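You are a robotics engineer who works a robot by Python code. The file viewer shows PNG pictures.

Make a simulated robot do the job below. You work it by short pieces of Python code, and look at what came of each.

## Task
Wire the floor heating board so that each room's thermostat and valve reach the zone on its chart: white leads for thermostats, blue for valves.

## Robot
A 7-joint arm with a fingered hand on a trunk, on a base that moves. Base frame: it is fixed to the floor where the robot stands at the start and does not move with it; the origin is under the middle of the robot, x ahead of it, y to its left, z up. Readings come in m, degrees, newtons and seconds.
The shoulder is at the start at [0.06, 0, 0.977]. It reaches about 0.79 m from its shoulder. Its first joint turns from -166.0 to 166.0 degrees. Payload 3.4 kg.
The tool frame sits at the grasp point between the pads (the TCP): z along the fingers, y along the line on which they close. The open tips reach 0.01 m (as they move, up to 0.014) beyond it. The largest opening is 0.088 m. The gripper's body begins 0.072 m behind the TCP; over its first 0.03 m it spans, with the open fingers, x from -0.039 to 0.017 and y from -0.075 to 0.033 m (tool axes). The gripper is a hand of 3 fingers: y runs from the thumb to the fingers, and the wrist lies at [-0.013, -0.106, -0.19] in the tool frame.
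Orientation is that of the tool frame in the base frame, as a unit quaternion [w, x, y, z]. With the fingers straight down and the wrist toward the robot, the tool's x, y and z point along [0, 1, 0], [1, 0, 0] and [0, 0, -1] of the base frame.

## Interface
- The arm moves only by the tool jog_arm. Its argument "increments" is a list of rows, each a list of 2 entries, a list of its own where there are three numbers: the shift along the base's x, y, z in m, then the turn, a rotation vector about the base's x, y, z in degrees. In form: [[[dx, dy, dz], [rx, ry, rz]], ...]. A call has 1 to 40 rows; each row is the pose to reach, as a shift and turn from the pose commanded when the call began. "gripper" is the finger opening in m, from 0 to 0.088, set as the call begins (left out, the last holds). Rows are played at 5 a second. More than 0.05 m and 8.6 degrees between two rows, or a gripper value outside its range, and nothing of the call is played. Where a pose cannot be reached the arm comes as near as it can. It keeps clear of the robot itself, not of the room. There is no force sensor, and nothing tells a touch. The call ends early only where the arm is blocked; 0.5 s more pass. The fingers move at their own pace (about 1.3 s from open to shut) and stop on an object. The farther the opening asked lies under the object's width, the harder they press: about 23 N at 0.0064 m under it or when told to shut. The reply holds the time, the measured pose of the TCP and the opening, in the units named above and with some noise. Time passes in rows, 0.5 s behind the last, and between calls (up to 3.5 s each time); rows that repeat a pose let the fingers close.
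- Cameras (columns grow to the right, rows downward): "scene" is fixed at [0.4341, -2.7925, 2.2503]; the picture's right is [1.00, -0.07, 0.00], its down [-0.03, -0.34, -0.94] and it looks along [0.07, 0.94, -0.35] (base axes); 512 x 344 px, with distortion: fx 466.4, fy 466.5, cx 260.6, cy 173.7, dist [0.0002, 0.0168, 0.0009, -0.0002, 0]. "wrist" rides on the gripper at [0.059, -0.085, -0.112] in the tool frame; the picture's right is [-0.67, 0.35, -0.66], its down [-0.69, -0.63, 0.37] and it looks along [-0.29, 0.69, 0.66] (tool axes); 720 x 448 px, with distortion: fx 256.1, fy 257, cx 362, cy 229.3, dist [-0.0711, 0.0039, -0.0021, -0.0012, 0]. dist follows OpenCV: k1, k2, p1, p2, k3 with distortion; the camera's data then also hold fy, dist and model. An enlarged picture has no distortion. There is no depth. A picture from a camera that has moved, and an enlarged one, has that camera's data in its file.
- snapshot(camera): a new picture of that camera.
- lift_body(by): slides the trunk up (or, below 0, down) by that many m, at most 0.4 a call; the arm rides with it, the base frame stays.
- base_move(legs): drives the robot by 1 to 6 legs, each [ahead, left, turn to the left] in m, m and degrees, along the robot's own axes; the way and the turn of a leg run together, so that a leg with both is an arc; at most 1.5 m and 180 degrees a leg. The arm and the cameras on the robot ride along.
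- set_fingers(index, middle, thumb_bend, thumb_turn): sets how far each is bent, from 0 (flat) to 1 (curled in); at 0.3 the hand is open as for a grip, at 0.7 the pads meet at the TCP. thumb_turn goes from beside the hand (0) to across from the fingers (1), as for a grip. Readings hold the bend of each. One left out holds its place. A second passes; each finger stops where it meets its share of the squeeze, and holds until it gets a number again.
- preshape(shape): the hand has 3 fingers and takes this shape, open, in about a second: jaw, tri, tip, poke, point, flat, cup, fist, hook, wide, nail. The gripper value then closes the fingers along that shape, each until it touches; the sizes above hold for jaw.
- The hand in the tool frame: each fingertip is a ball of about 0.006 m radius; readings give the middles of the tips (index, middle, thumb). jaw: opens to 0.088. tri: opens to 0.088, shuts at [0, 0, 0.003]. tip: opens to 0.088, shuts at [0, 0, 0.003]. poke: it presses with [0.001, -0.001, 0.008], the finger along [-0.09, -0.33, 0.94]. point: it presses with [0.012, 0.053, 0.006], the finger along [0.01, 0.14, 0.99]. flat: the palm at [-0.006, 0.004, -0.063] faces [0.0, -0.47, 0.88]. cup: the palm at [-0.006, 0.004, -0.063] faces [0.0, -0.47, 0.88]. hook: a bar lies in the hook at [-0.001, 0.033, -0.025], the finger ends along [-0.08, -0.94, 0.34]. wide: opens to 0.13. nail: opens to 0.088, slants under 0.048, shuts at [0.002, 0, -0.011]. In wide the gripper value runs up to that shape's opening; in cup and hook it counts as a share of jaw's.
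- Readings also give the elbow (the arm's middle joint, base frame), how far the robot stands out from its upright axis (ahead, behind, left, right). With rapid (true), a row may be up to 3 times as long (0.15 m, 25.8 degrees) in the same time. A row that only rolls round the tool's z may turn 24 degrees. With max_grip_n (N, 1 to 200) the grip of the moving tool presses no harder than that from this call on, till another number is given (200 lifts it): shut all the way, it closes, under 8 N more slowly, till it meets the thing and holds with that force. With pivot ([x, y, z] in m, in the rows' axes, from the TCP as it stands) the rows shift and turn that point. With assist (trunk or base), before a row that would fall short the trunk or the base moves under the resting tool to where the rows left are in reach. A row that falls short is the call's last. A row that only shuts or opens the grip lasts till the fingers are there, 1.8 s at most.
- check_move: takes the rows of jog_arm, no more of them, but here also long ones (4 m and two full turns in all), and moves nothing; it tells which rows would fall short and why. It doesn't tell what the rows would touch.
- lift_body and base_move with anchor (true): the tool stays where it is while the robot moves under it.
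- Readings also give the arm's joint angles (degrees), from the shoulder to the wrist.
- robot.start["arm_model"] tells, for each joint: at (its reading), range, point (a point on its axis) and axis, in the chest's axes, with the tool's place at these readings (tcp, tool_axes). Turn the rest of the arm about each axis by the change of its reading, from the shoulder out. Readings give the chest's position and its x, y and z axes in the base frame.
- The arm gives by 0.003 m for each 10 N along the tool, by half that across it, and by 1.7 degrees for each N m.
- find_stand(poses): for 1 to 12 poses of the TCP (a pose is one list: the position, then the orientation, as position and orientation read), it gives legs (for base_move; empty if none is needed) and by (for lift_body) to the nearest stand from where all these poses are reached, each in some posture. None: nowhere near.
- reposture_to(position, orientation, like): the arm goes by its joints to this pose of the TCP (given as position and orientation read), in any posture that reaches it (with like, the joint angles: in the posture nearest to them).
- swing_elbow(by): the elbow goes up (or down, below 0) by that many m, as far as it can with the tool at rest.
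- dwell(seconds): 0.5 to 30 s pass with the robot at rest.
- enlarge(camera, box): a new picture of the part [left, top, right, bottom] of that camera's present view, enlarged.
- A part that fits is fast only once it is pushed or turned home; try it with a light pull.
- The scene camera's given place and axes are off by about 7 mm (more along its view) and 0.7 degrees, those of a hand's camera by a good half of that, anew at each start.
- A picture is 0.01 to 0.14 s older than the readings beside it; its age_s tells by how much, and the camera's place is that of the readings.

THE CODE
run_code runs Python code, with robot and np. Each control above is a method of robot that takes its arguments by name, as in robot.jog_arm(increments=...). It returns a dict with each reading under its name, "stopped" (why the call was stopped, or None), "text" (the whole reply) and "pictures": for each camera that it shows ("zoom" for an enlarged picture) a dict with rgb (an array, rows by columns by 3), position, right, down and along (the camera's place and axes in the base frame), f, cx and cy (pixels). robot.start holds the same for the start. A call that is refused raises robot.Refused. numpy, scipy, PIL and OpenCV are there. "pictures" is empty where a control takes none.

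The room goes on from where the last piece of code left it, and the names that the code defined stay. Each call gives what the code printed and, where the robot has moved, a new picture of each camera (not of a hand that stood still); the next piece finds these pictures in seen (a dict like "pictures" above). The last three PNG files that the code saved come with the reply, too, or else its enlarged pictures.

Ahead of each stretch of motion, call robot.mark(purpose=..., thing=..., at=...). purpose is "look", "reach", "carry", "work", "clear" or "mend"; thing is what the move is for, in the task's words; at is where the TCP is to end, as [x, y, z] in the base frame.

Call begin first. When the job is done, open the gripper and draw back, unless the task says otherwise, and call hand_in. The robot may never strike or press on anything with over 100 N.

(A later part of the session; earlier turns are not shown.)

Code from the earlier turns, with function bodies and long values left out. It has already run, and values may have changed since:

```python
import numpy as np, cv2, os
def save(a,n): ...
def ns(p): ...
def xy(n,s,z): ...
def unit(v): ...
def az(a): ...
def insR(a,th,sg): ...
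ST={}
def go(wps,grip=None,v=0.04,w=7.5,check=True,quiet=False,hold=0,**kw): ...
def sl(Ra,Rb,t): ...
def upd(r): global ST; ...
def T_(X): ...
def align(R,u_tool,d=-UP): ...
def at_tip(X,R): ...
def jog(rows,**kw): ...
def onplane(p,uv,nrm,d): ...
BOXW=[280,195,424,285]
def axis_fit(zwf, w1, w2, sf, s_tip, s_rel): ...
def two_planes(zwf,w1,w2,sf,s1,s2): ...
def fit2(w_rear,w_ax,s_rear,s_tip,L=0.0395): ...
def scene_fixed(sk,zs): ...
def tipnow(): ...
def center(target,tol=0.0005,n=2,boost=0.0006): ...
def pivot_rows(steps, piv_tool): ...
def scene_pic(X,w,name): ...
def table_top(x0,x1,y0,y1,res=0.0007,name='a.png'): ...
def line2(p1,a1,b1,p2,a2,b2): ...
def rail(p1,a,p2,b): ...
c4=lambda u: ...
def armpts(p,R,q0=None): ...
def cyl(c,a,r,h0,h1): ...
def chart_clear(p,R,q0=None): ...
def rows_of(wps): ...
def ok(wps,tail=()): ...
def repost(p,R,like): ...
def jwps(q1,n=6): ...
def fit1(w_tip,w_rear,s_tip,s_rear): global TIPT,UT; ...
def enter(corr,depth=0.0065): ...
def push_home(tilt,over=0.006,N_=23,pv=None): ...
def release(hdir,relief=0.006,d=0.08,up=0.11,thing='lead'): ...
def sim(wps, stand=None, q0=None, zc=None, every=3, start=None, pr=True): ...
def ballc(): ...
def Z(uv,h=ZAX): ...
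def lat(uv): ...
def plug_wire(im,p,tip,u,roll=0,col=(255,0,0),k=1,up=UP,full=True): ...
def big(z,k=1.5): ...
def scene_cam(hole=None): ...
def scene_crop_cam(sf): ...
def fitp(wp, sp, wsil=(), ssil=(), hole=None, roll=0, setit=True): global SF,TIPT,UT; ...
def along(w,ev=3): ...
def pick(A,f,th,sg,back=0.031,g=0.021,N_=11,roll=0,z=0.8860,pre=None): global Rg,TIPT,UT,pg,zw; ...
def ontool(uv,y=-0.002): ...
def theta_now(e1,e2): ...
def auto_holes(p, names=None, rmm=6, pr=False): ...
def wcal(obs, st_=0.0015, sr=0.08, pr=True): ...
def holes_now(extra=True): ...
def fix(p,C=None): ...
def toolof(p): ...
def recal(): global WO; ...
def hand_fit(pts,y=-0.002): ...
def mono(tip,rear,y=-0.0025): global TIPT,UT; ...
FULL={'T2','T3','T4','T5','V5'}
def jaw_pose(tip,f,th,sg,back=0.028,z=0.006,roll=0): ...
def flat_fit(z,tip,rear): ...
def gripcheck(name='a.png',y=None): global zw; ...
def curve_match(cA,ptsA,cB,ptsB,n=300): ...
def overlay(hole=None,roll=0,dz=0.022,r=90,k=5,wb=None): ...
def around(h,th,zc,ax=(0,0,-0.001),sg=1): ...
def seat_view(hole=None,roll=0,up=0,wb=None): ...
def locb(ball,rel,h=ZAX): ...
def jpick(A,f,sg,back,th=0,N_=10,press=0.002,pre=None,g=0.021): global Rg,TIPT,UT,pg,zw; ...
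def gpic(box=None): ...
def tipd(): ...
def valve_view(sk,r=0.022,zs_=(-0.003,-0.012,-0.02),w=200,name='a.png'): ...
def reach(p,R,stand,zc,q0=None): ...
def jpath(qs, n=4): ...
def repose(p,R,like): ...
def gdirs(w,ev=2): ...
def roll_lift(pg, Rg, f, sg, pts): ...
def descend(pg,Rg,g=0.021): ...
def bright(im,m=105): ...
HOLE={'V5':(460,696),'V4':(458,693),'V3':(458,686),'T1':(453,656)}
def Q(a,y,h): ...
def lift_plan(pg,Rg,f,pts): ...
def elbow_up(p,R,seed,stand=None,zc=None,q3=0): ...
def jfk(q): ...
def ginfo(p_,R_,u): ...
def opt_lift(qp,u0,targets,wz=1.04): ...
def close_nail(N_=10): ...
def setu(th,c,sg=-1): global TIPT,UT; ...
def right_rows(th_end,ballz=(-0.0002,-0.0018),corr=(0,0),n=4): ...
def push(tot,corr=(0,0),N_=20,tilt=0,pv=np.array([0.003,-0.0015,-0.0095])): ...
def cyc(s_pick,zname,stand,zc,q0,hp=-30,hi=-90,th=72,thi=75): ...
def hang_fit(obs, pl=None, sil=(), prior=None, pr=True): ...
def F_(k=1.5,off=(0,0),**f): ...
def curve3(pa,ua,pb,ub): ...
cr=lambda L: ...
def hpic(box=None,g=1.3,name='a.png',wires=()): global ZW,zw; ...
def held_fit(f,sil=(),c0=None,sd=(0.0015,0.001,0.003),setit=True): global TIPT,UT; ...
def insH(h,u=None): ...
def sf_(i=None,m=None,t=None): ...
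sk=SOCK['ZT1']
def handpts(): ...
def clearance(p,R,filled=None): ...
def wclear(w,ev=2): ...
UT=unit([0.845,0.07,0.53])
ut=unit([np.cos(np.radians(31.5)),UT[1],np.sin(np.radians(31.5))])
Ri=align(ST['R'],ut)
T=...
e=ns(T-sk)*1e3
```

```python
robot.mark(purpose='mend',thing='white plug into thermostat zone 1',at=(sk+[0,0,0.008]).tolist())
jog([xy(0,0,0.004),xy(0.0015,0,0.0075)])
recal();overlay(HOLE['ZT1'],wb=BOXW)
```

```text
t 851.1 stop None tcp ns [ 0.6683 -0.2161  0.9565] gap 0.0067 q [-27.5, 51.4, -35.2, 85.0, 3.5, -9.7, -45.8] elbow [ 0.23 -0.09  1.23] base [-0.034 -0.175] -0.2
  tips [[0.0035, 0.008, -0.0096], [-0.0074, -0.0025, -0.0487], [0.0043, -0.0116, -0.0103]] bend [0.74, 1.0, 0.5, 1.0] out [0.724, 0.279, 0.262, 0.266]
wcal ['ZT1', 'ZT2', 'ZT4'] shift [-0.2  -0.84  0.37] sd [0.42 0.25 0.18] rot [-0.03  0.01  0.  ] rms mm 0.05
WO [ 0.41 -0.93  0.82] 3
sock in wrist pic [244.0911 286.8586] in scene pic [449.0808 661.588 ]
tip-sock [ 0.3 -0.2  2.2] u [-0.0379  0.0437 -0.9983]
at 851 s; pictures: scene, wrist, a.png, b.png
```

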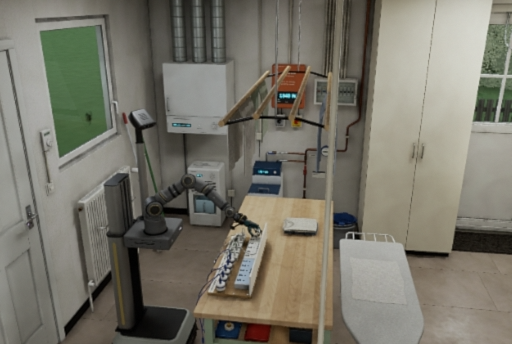

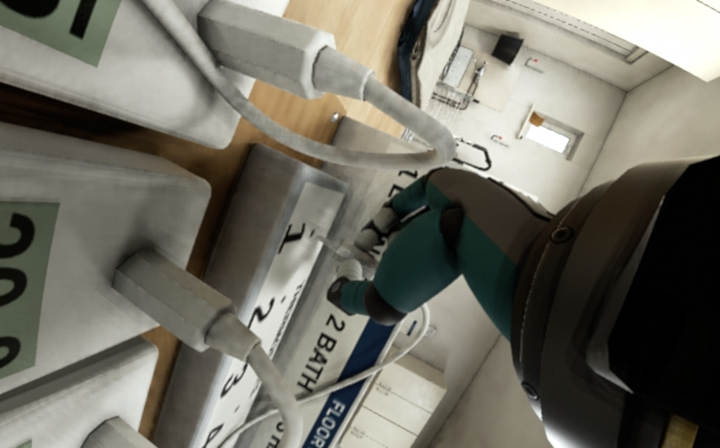

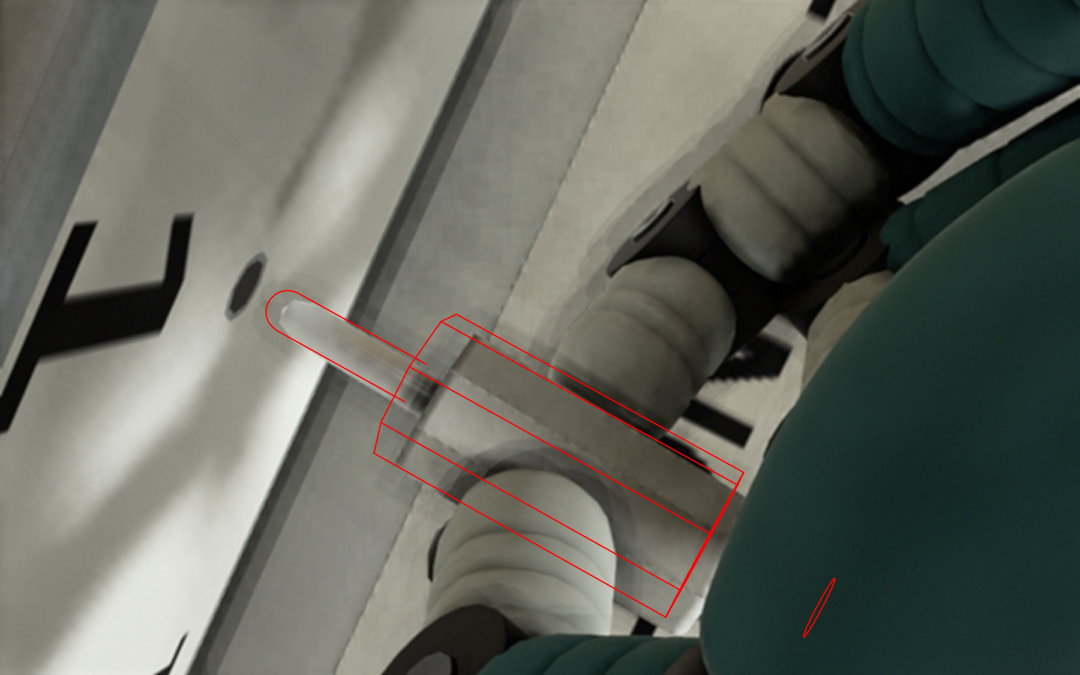

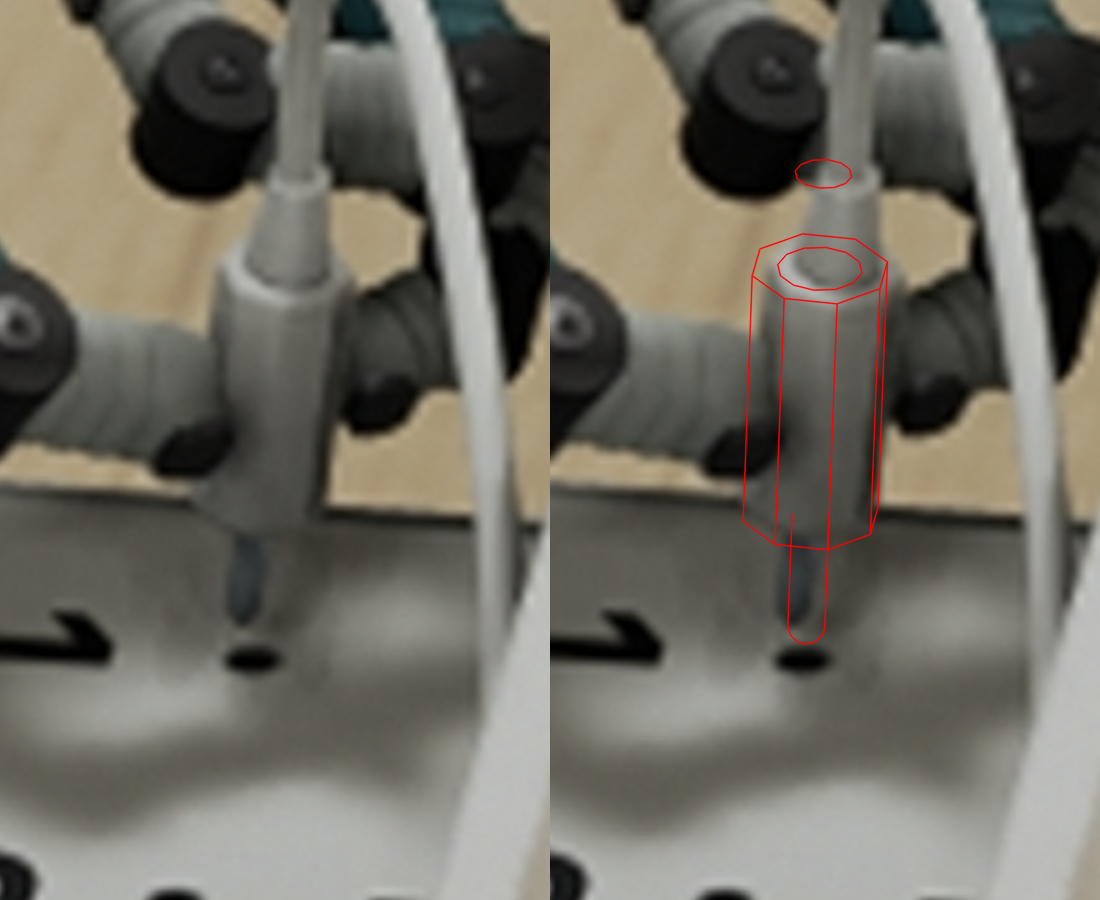

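```python
T,u=fitp(dict(ball=(303,320)),dict(ball=(444,609),rear=(485,271),rel=(501,181)),wsil=[[(476,338),(745,497),(400,462),(672,636)]],hole=HOLE['ZT1'])
e=T-sk
jog([-e*[1,1,0.4],-e+[0,0,0.0008]])
recal();overlay(HOLE['ZT1'],wb=BOXW)
```

```text
res [-0.   0.7 -1.2 -0.5  0.2 -0.5  1.  -0.4 -1.  -2.   2.5 -3.3  2.8 -0.8]
u ns [-0.1192  0.1075 -0.987 ] u tool [0.9236 0.0402 0.3813] th 22.4 tip tool [26.5 -1.2  0.9] tip-sock [-0.9  0.3  3.9] sd [0.21 0.1  0.23]
t 855.5 stop None tcp ns [ 0.6689 -0.2178  0.9547] gap 0.0069 q [-27.2, 51.9, -35.1, 84.6, 3.6, -9.7, -45.7] elbow [ 0.24 -0.09  1.23] base [-0.034 -0.175] -0.2
  tips [[0.0035, 0.008, -0.0096], [-0.0067, -0.0023, -0.0474], [0.0027, -0.0124, -0.0117]] bend [0.74, 0.99, 0.5, 1.0] out [0.725, 0.279, 0.262, 0.266]
wcal ['ZT1', 'ZT2', 'ZT4'] shift [ 0.3   0.6  -0.52] sd [0.41 0.25 0.18] rot [-0.05  0.01  0.02] rms mm 0.07
WO [ 0.71 -0.33  0.3 ] 3
sock in wrist pic [268.771  299.4151] in scene pic [449.0808 661.588 ]
tip-sock [ 0.3 -0.   1.2] u [-0.1178  0.1085 -0.9871]
at 856 s; pictures: scene, wrist, a.png, b.png
```

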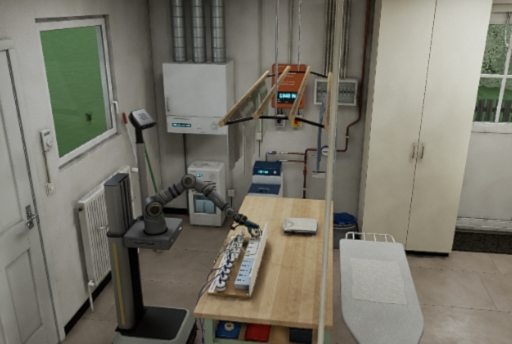

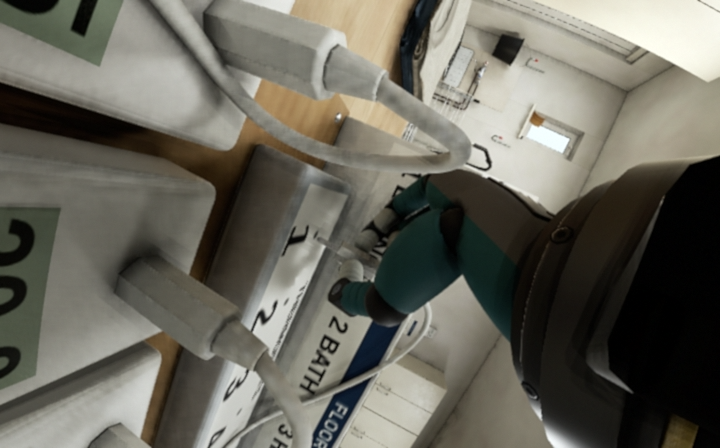

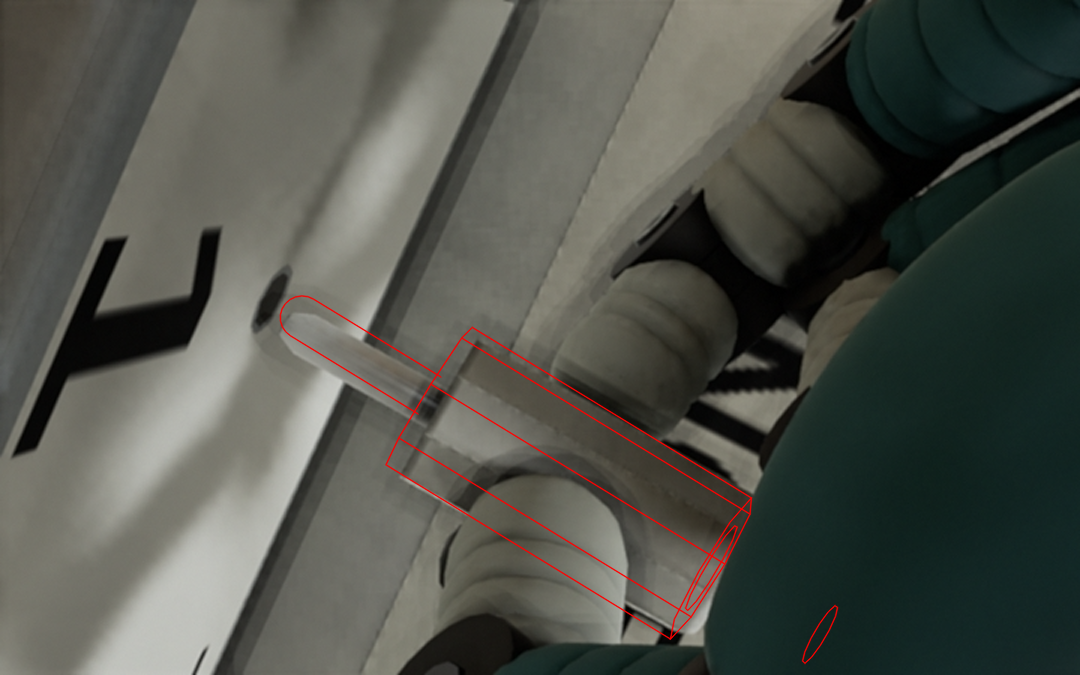

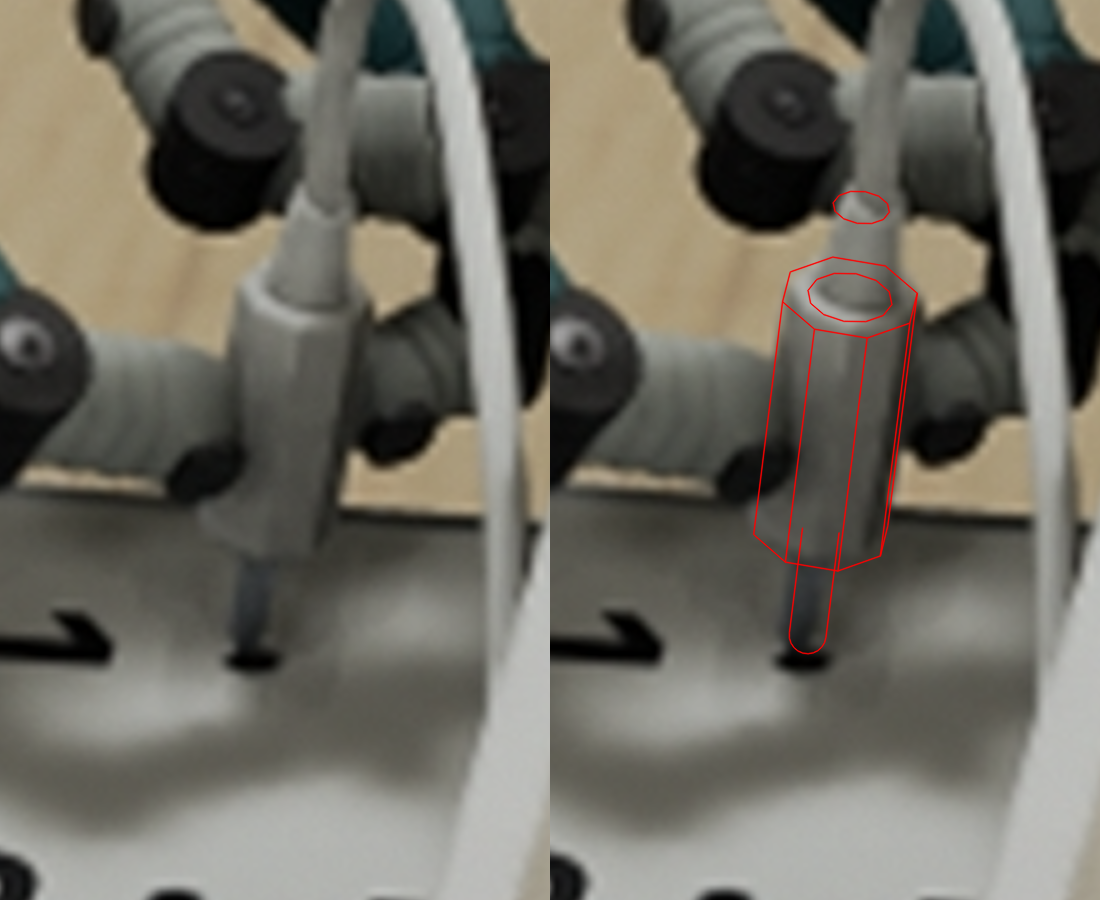

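```python
T,u=fitp(dict(ball=(304,332)),dict(ball=(450,635),rear=(505,295),rel=(526,207)),wsil=[[(478,345),(752,505),(405,478),(675,633)]],hole=HOLE['ZT1'])
e=(T-u*0.0017-sk)*[1,1,0];h=(T-sk)[2];up_=u*[1,1,0]*0.024
robot.mark(purpose='work',thing='white plug into thermostat zone 1',at=(sk+[0,0,0.008]).tolist())
jog([-e,-e+[0,0,-h-0.001],-e+[0,0,-h-0.0028],-e+up_*0.4+[0,0,-h-0.0035],-e+up_*0.9+[0,0,-h-0.0042]])
overlay(HOLE['ZT1'],wb=BOXW)
```

```text
res [-0.   0.6 -0.2 -0.5 -0.3 -0.3  1.5 -0.5 -1.1  0.5 -0.4  0.3 -0.4 -0.8]
u ns [-0.1556  0.0935 -0.9834] u tool [0.9286 0.0009 0.3711] th 21.8 tip tool [25.9 -2.3  0.8] tip-sock [-0.3 -0.8  1.8] sd [0.21 0.1  0.23]
t 857.3 stop None tcp ns [ 0.6658 -0.2135  0.948 ] gap 0.0072 q [-28.5, 52.6, -35.9, 85.7, 4.6, -10.8, -45.5] elbow [ 0.24 -0.09  1.23] base [-0.034 -0.175] -0.2
  tips [[0.0032, 0.008, -0.0107], [-0.0067, -0.0023, -0.0474], [0.0026, -0.0123, -0.012]] bend [0.74, 0.99, 0.5, 1.0] out [0.721, 0.279, 0.262, 0.266]
sock in wrist pic [333.1923 371.7355] in scene pic [449.0808 661.588 ]
tip-sock [-3.8  2.9 -4.4] u [-0.1545  0.0933 -0.9836]
at 857 s; pictures: scene, wrist, a.png, b.png
```

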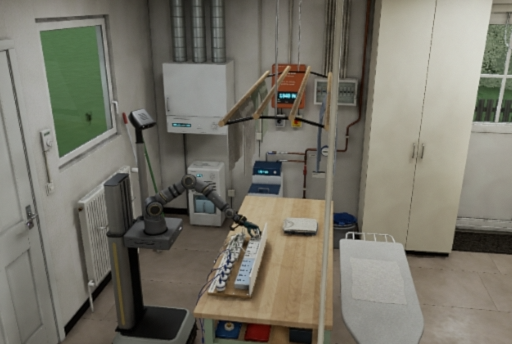

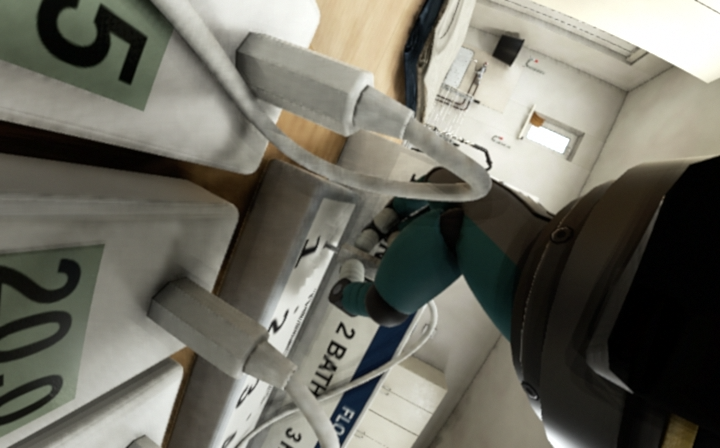

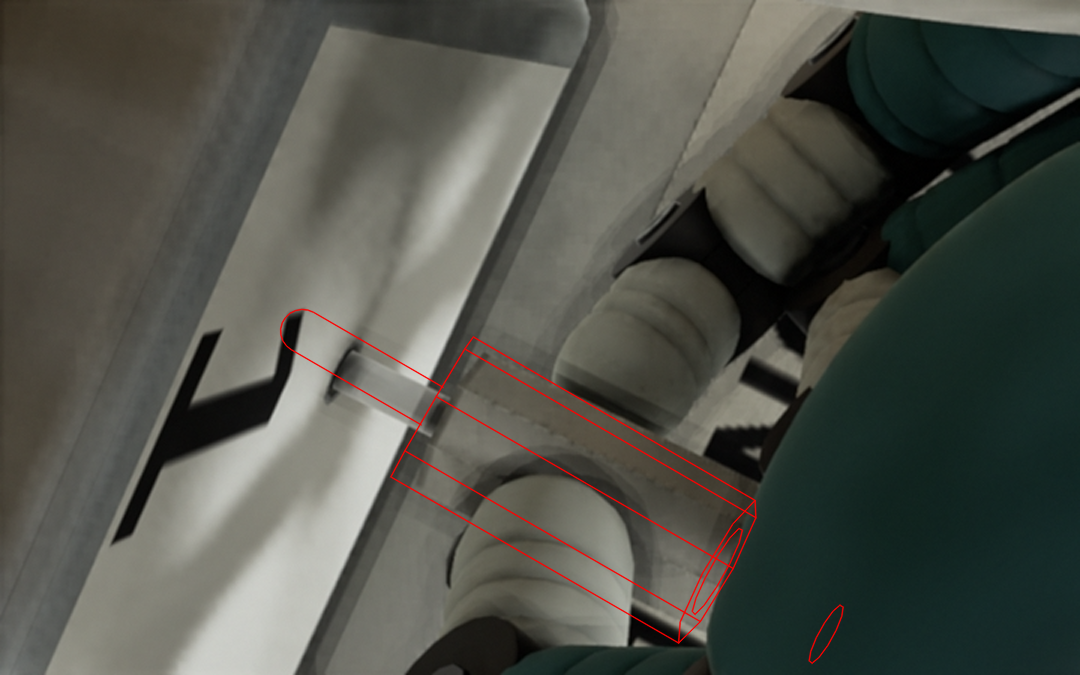

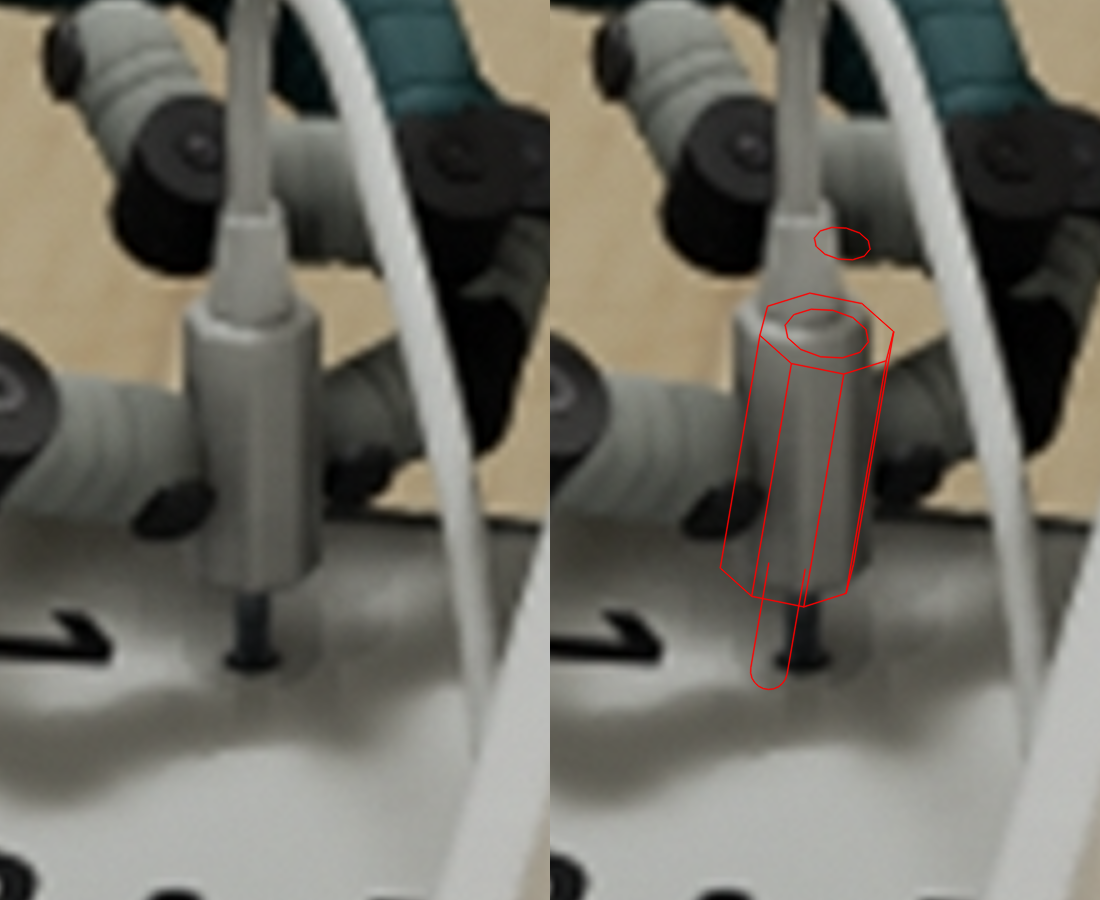

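```python
push(0.013,(0.3,0));seat_view(HOLE['ZT1'],wb=BOXW)
```

```text
t 862.2 stop None tcp ns [ 0.6661 -0.2142  0.938 ] gap 0.0062 q [-28.4, 54.1, -35.9, 85.3, 5.2, -11.9, -45.1] elbow [ 0.24 -0.09  1.22] base [-0.034 -0.175] -0.2
  tips [[0.0031, 0.0084, -0.0097], [-0.0078, -0.002, -0.0489], [0.0009, -0.0127, -0.0126]] bend [0.74, 1.0, 0.5, 1.0] out [0.721, 0.279, 0.262, 0.266]
moved [  0.3  -0.8 -10.1]
sock in wrist pic [445.1938 420.589 ] in scene pic [449.0808 661.588 ]
at 862 s; pictures: scene, wrist, a.png, b.png
```

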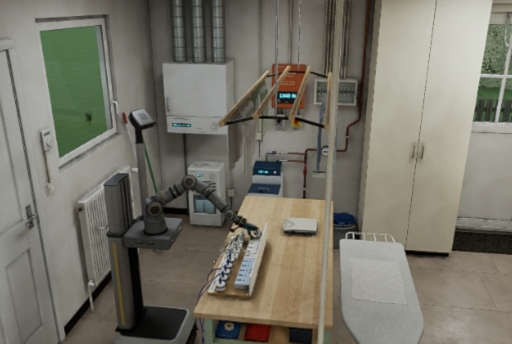

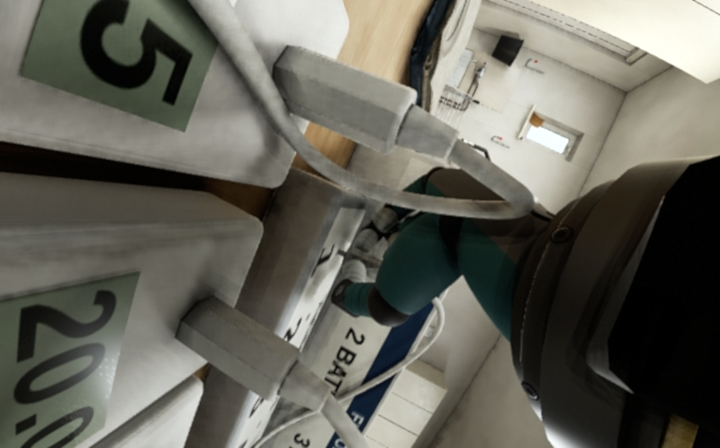

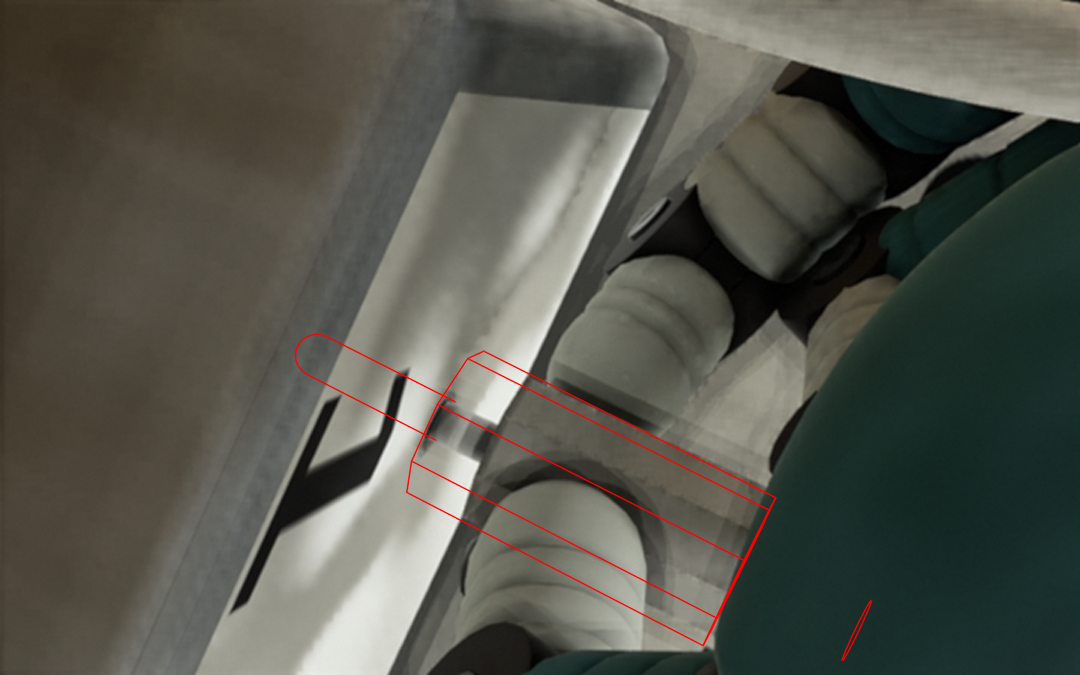

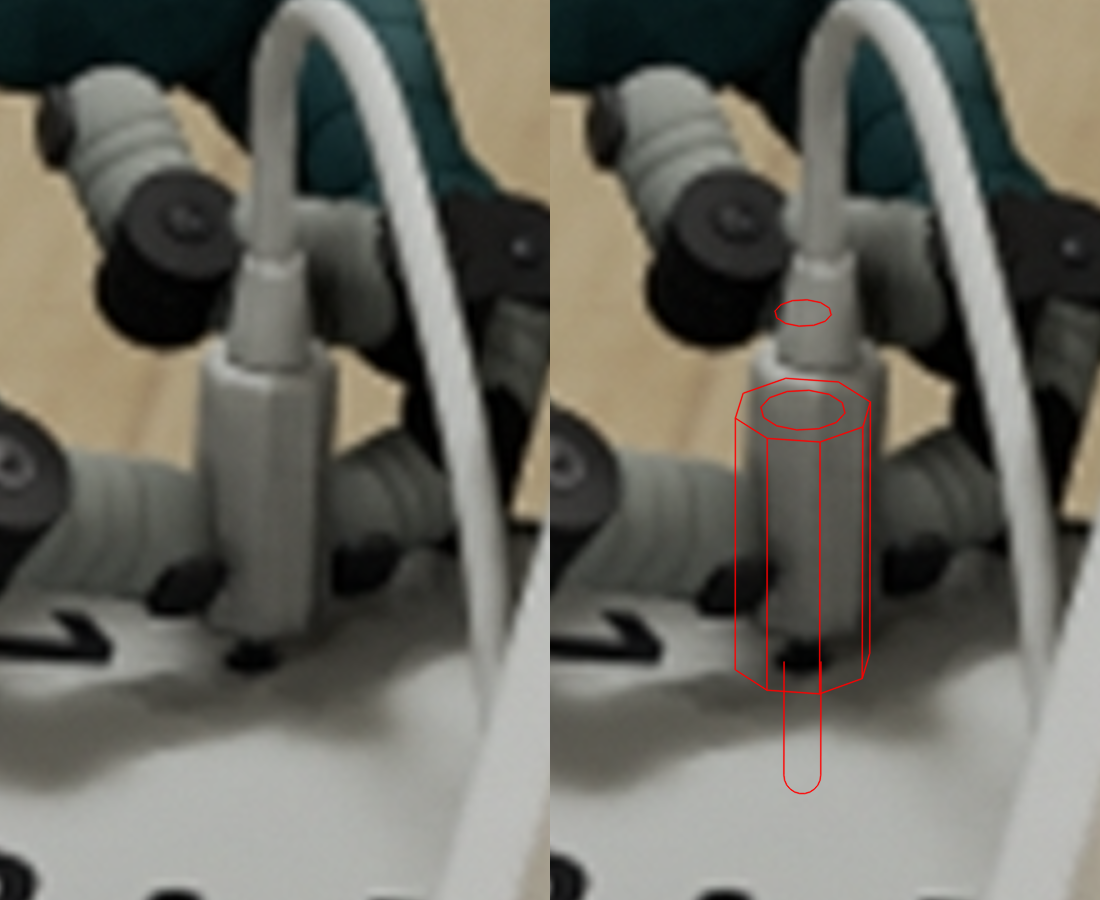

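```python
jog([xy(-0.0008,0,0),xy(-0.0015,0.0003,-0.0008),xy(-0.0015,0.0003,-0.003),xy(-0.0012,0.0003,-0.0052)],gripper=0.0,max_grip_n=25)
seat_view(HOLE['ZT1'],wb=BOXW)
```

```text
t 867.0 stop None tcp ns [ 0.6646 -0.2136  0.9346] gap 0.0057 q [-28.5, 54.7, -36.0, 85.4, 5.5, -12.3, -45.0] elbow [ 0.24 -0.08  1.22] base [-0.034 -0.175] -0.2
  tips [[0.0031, 0.0084, -0.0097], [-0.0069, -0.002, -0.0497], [0.0019, -0.0107, -0.0119]] bend [0.74, 1.0, 0.5, 1.0] out [0.721, 0.279, 0.262, 0.266]
sock in wrist pic [484.0978 443.7085] in scene pic [449.0808 661.588 ]
at 867 s; pictures: scene, wrist, a.png, b.png
```

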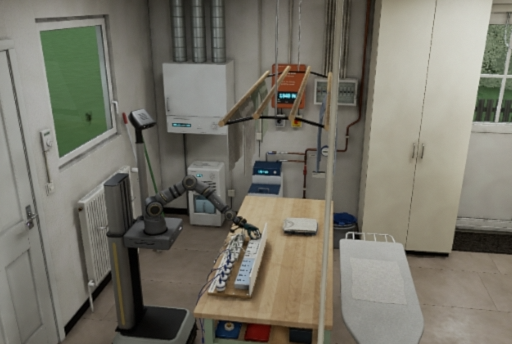

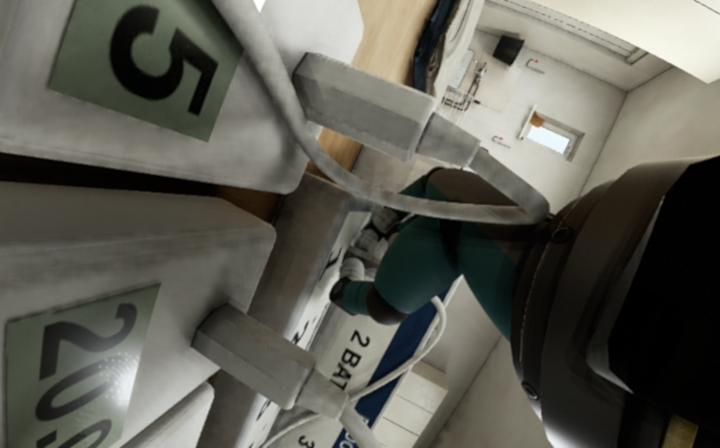

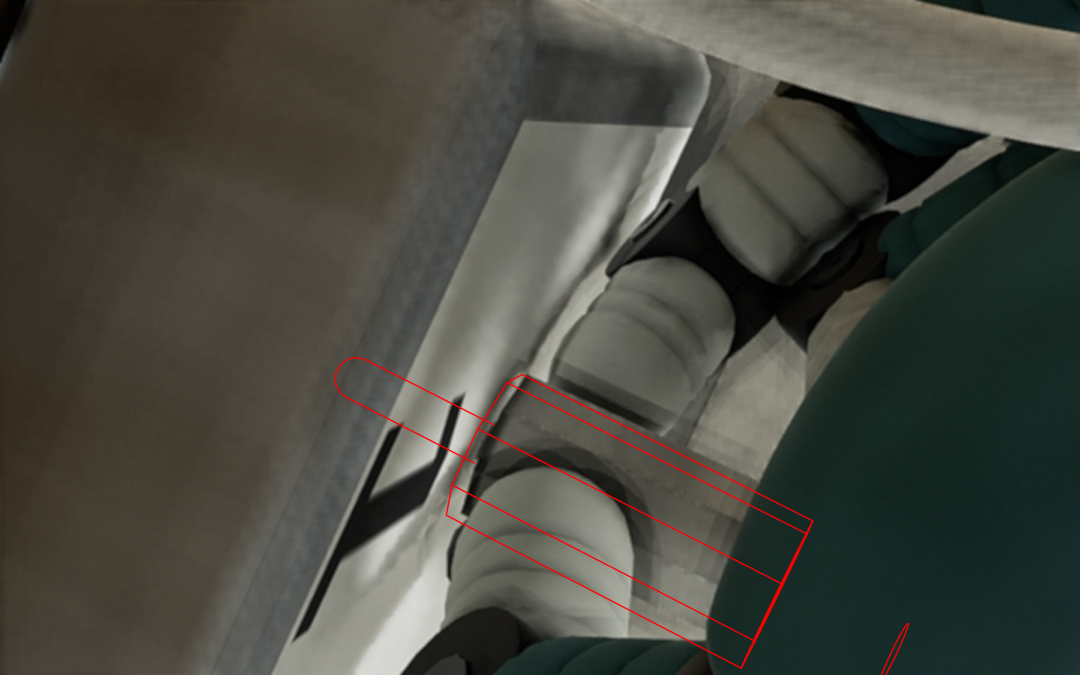

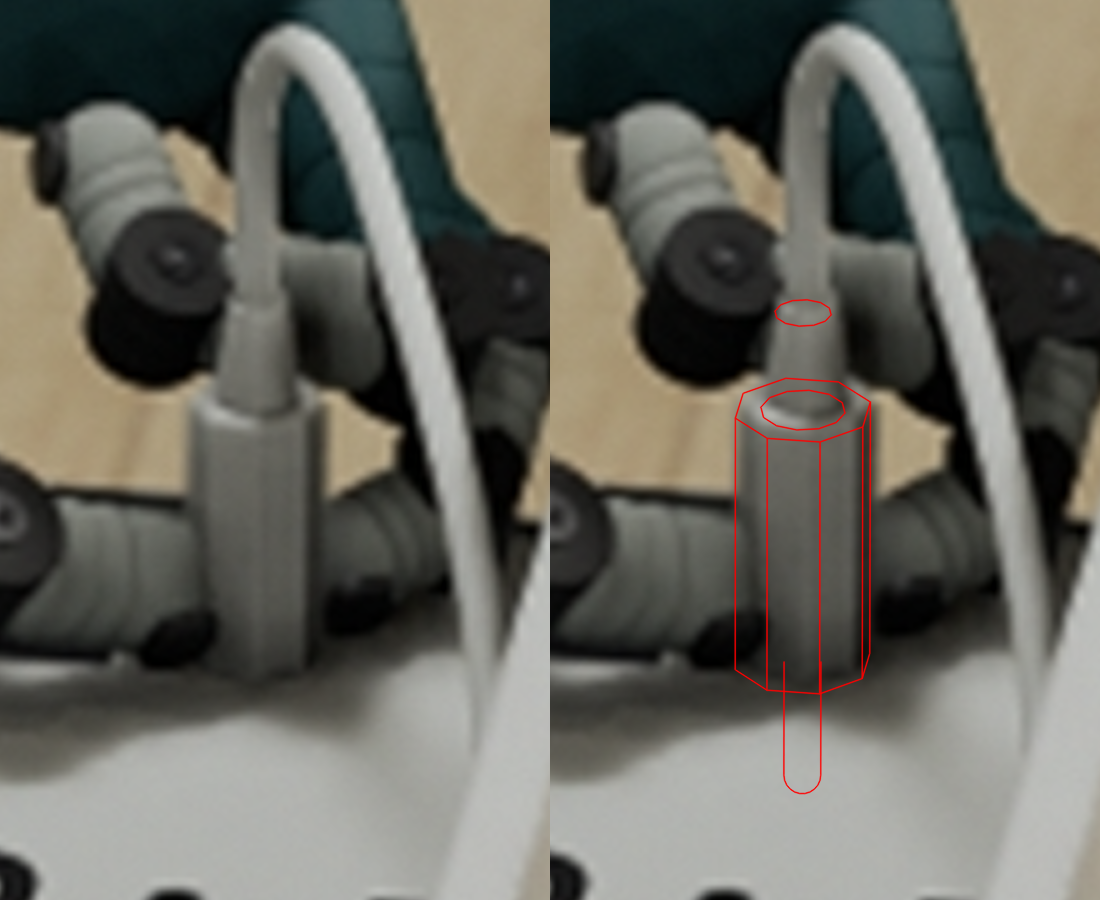

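```python
print(clearance(ST['p'],ST['R']))
jog([xy(-0.0003,0,-0.0012),xy(-0.0004,0,-0.0025)])
seat_view(HOLE['ZT1'],wb=BOXW);s=scene_pic(xy(0.60,-0.2,0.96),45,'c.png')
```

```text
{'ring': ('T1', 5), 'drum': ('T1', 56), 'cam': ('floor', 8), 'body': ('T2', 5), 'fing': ('floor', 3), 'brk': ('T1', 19)}
t 871.3 stop None tcp ns [ 0.6649 -0.2141  0.9334] gap 0.0057 q [-28.3, 54.8, -35.7, 85.1, 5.3, -12.2, -44.9] elbow [ 0.24 -0.08  1.22] base [-0.034 -0.175] -0.2
  tips [[0.0031, 0.0084, -0.0097], [-0.0069, -0.002, -0.0497], [0.0019, -0.0107, -0.0119]] bend [0.74, 1.0, 0.5, 1.0] out [0.721, 0.279, 0.262, 0.266]
sock in wrist pic [498.49   444.4538] in scene pic [449.0808 661.588 ]
at 873 s; pictures: scene, wrist, a.png, b.png, c.png
```

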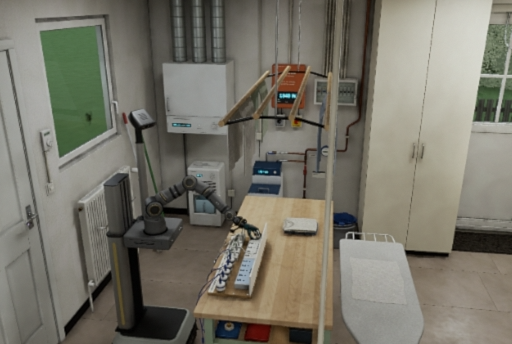

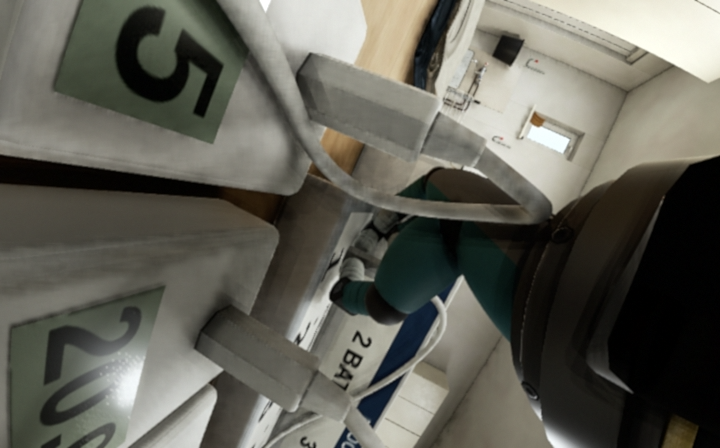

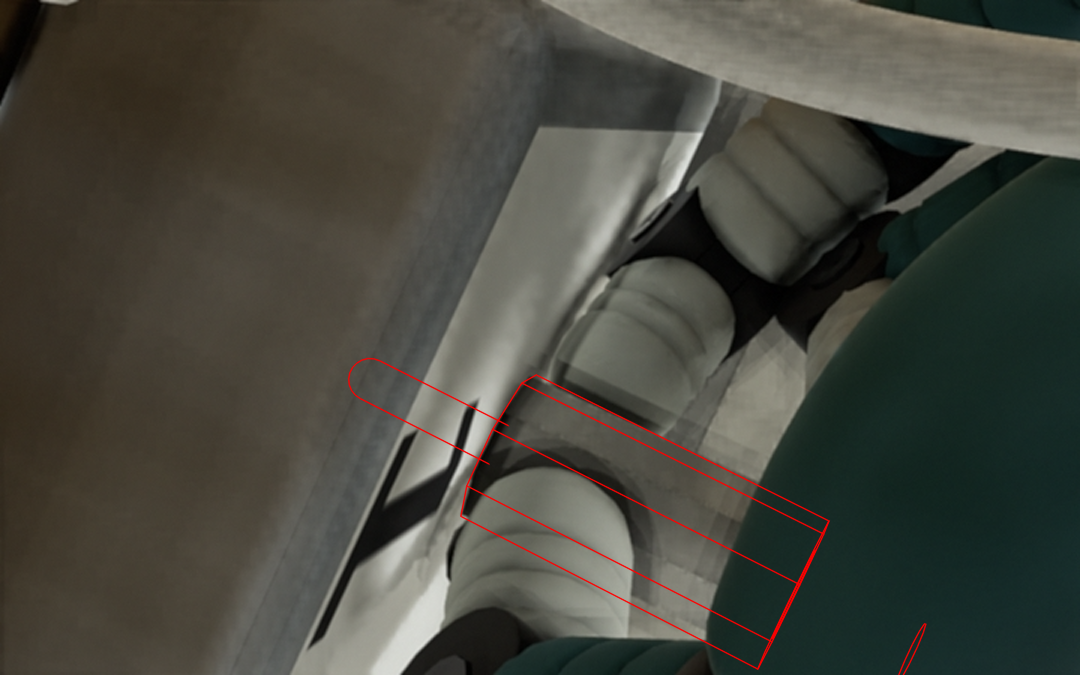

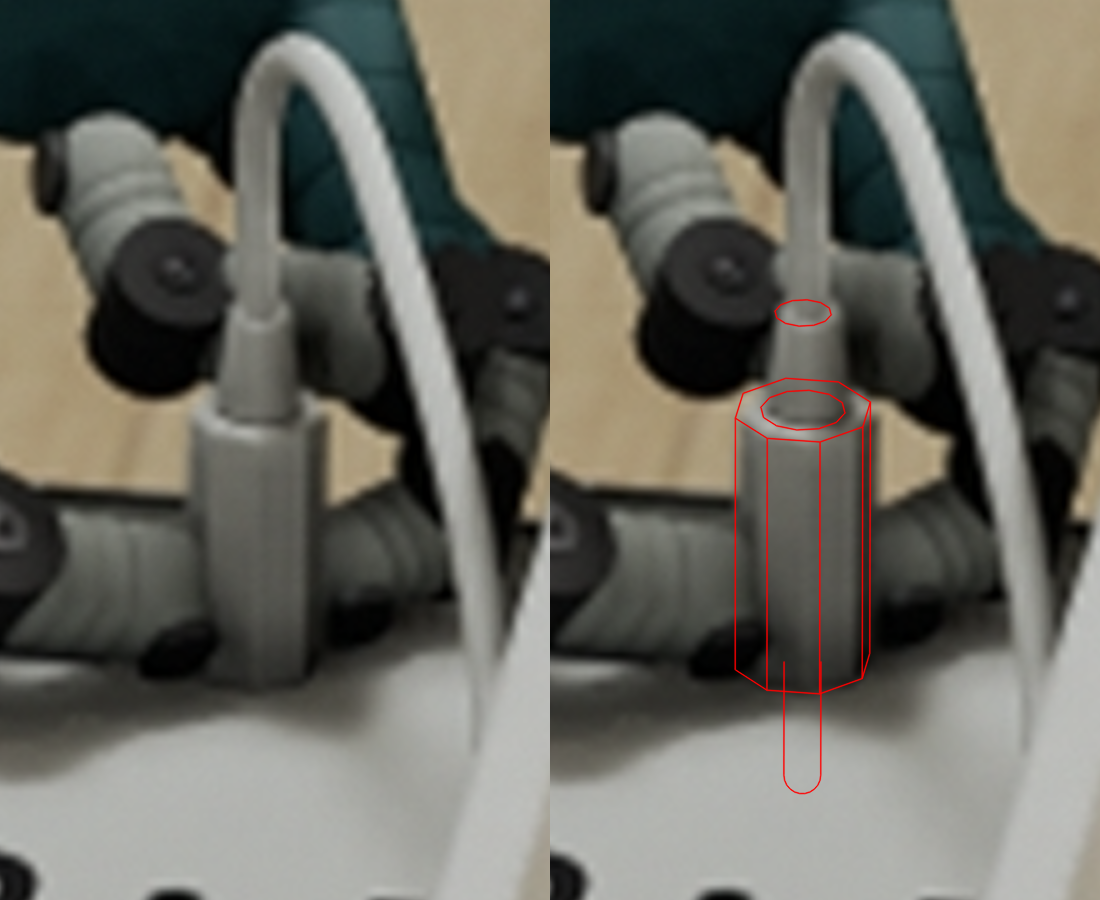

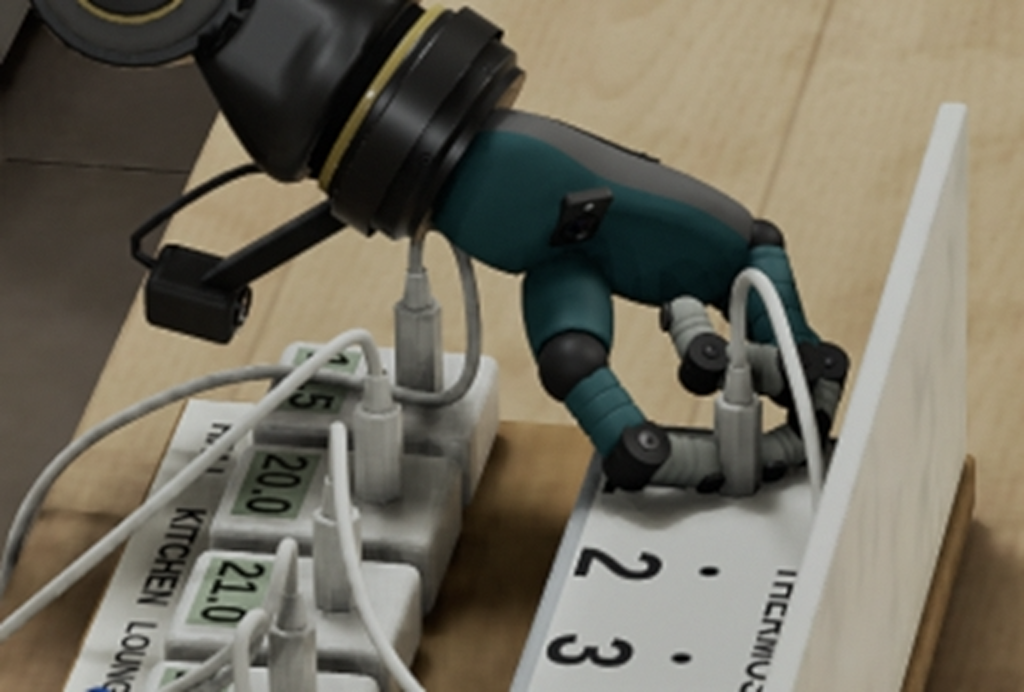

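```python
FULL.add('ZT1') if isinstance(FULL,set) else FULL.append('ZT1')
R0_=ST['R'];p0=ST['p'].copy()
robot.mark(purpose='clear',thing='white lead from the LOUNGE thermostat',at=xy(0.56,-0.2,1.08).tolist())
upd(robot.jog_arm(increments=[[[0,0,0.004],[0,0,0]],[[0,0,0.0058],[0,0,0]]],gripper=0.020))
go([(ST['p']+az(52)*0.020+[0,0,0.020],R0_),(xy(0.61,-0.19,1.03),sl(R0_,insR(-60,90,-1),0.2)),(xy(0.56,-0.2,1.09),insR(-70,90,-1))],v=0.035)
save(big(ST['w'],2),'a.png');s=scene_pic(xy(0.60,-0.3,0.95),70,'b.png')
```

```text
t 876.7 stop None tcp ns [ 0.561  -0.2011  1.089 ] gap 0.0212 q [-49.0, 37.5, -71.3, 84.8, 38.0, 45.7, -4.5] elbow [ 0.16 -0.07  1.29] base [-0.034 -0.175] -0.2
  tips [[0.0019, 0.0156, -0.0094], [-0.0067, -0.0023, -0.0399], [0.0018, -0.0168, -0.0113]] bend [0.71, 0.93, 0.5, 1.0] out [0.644, 0.279, 0.262, 0.266]
  err mm [ 1.  -1.1 -1. ] deg [-0.35  0.01  0.13] rows 14
at 877 s; pictures: scene, wrist, a.png, b.png
```

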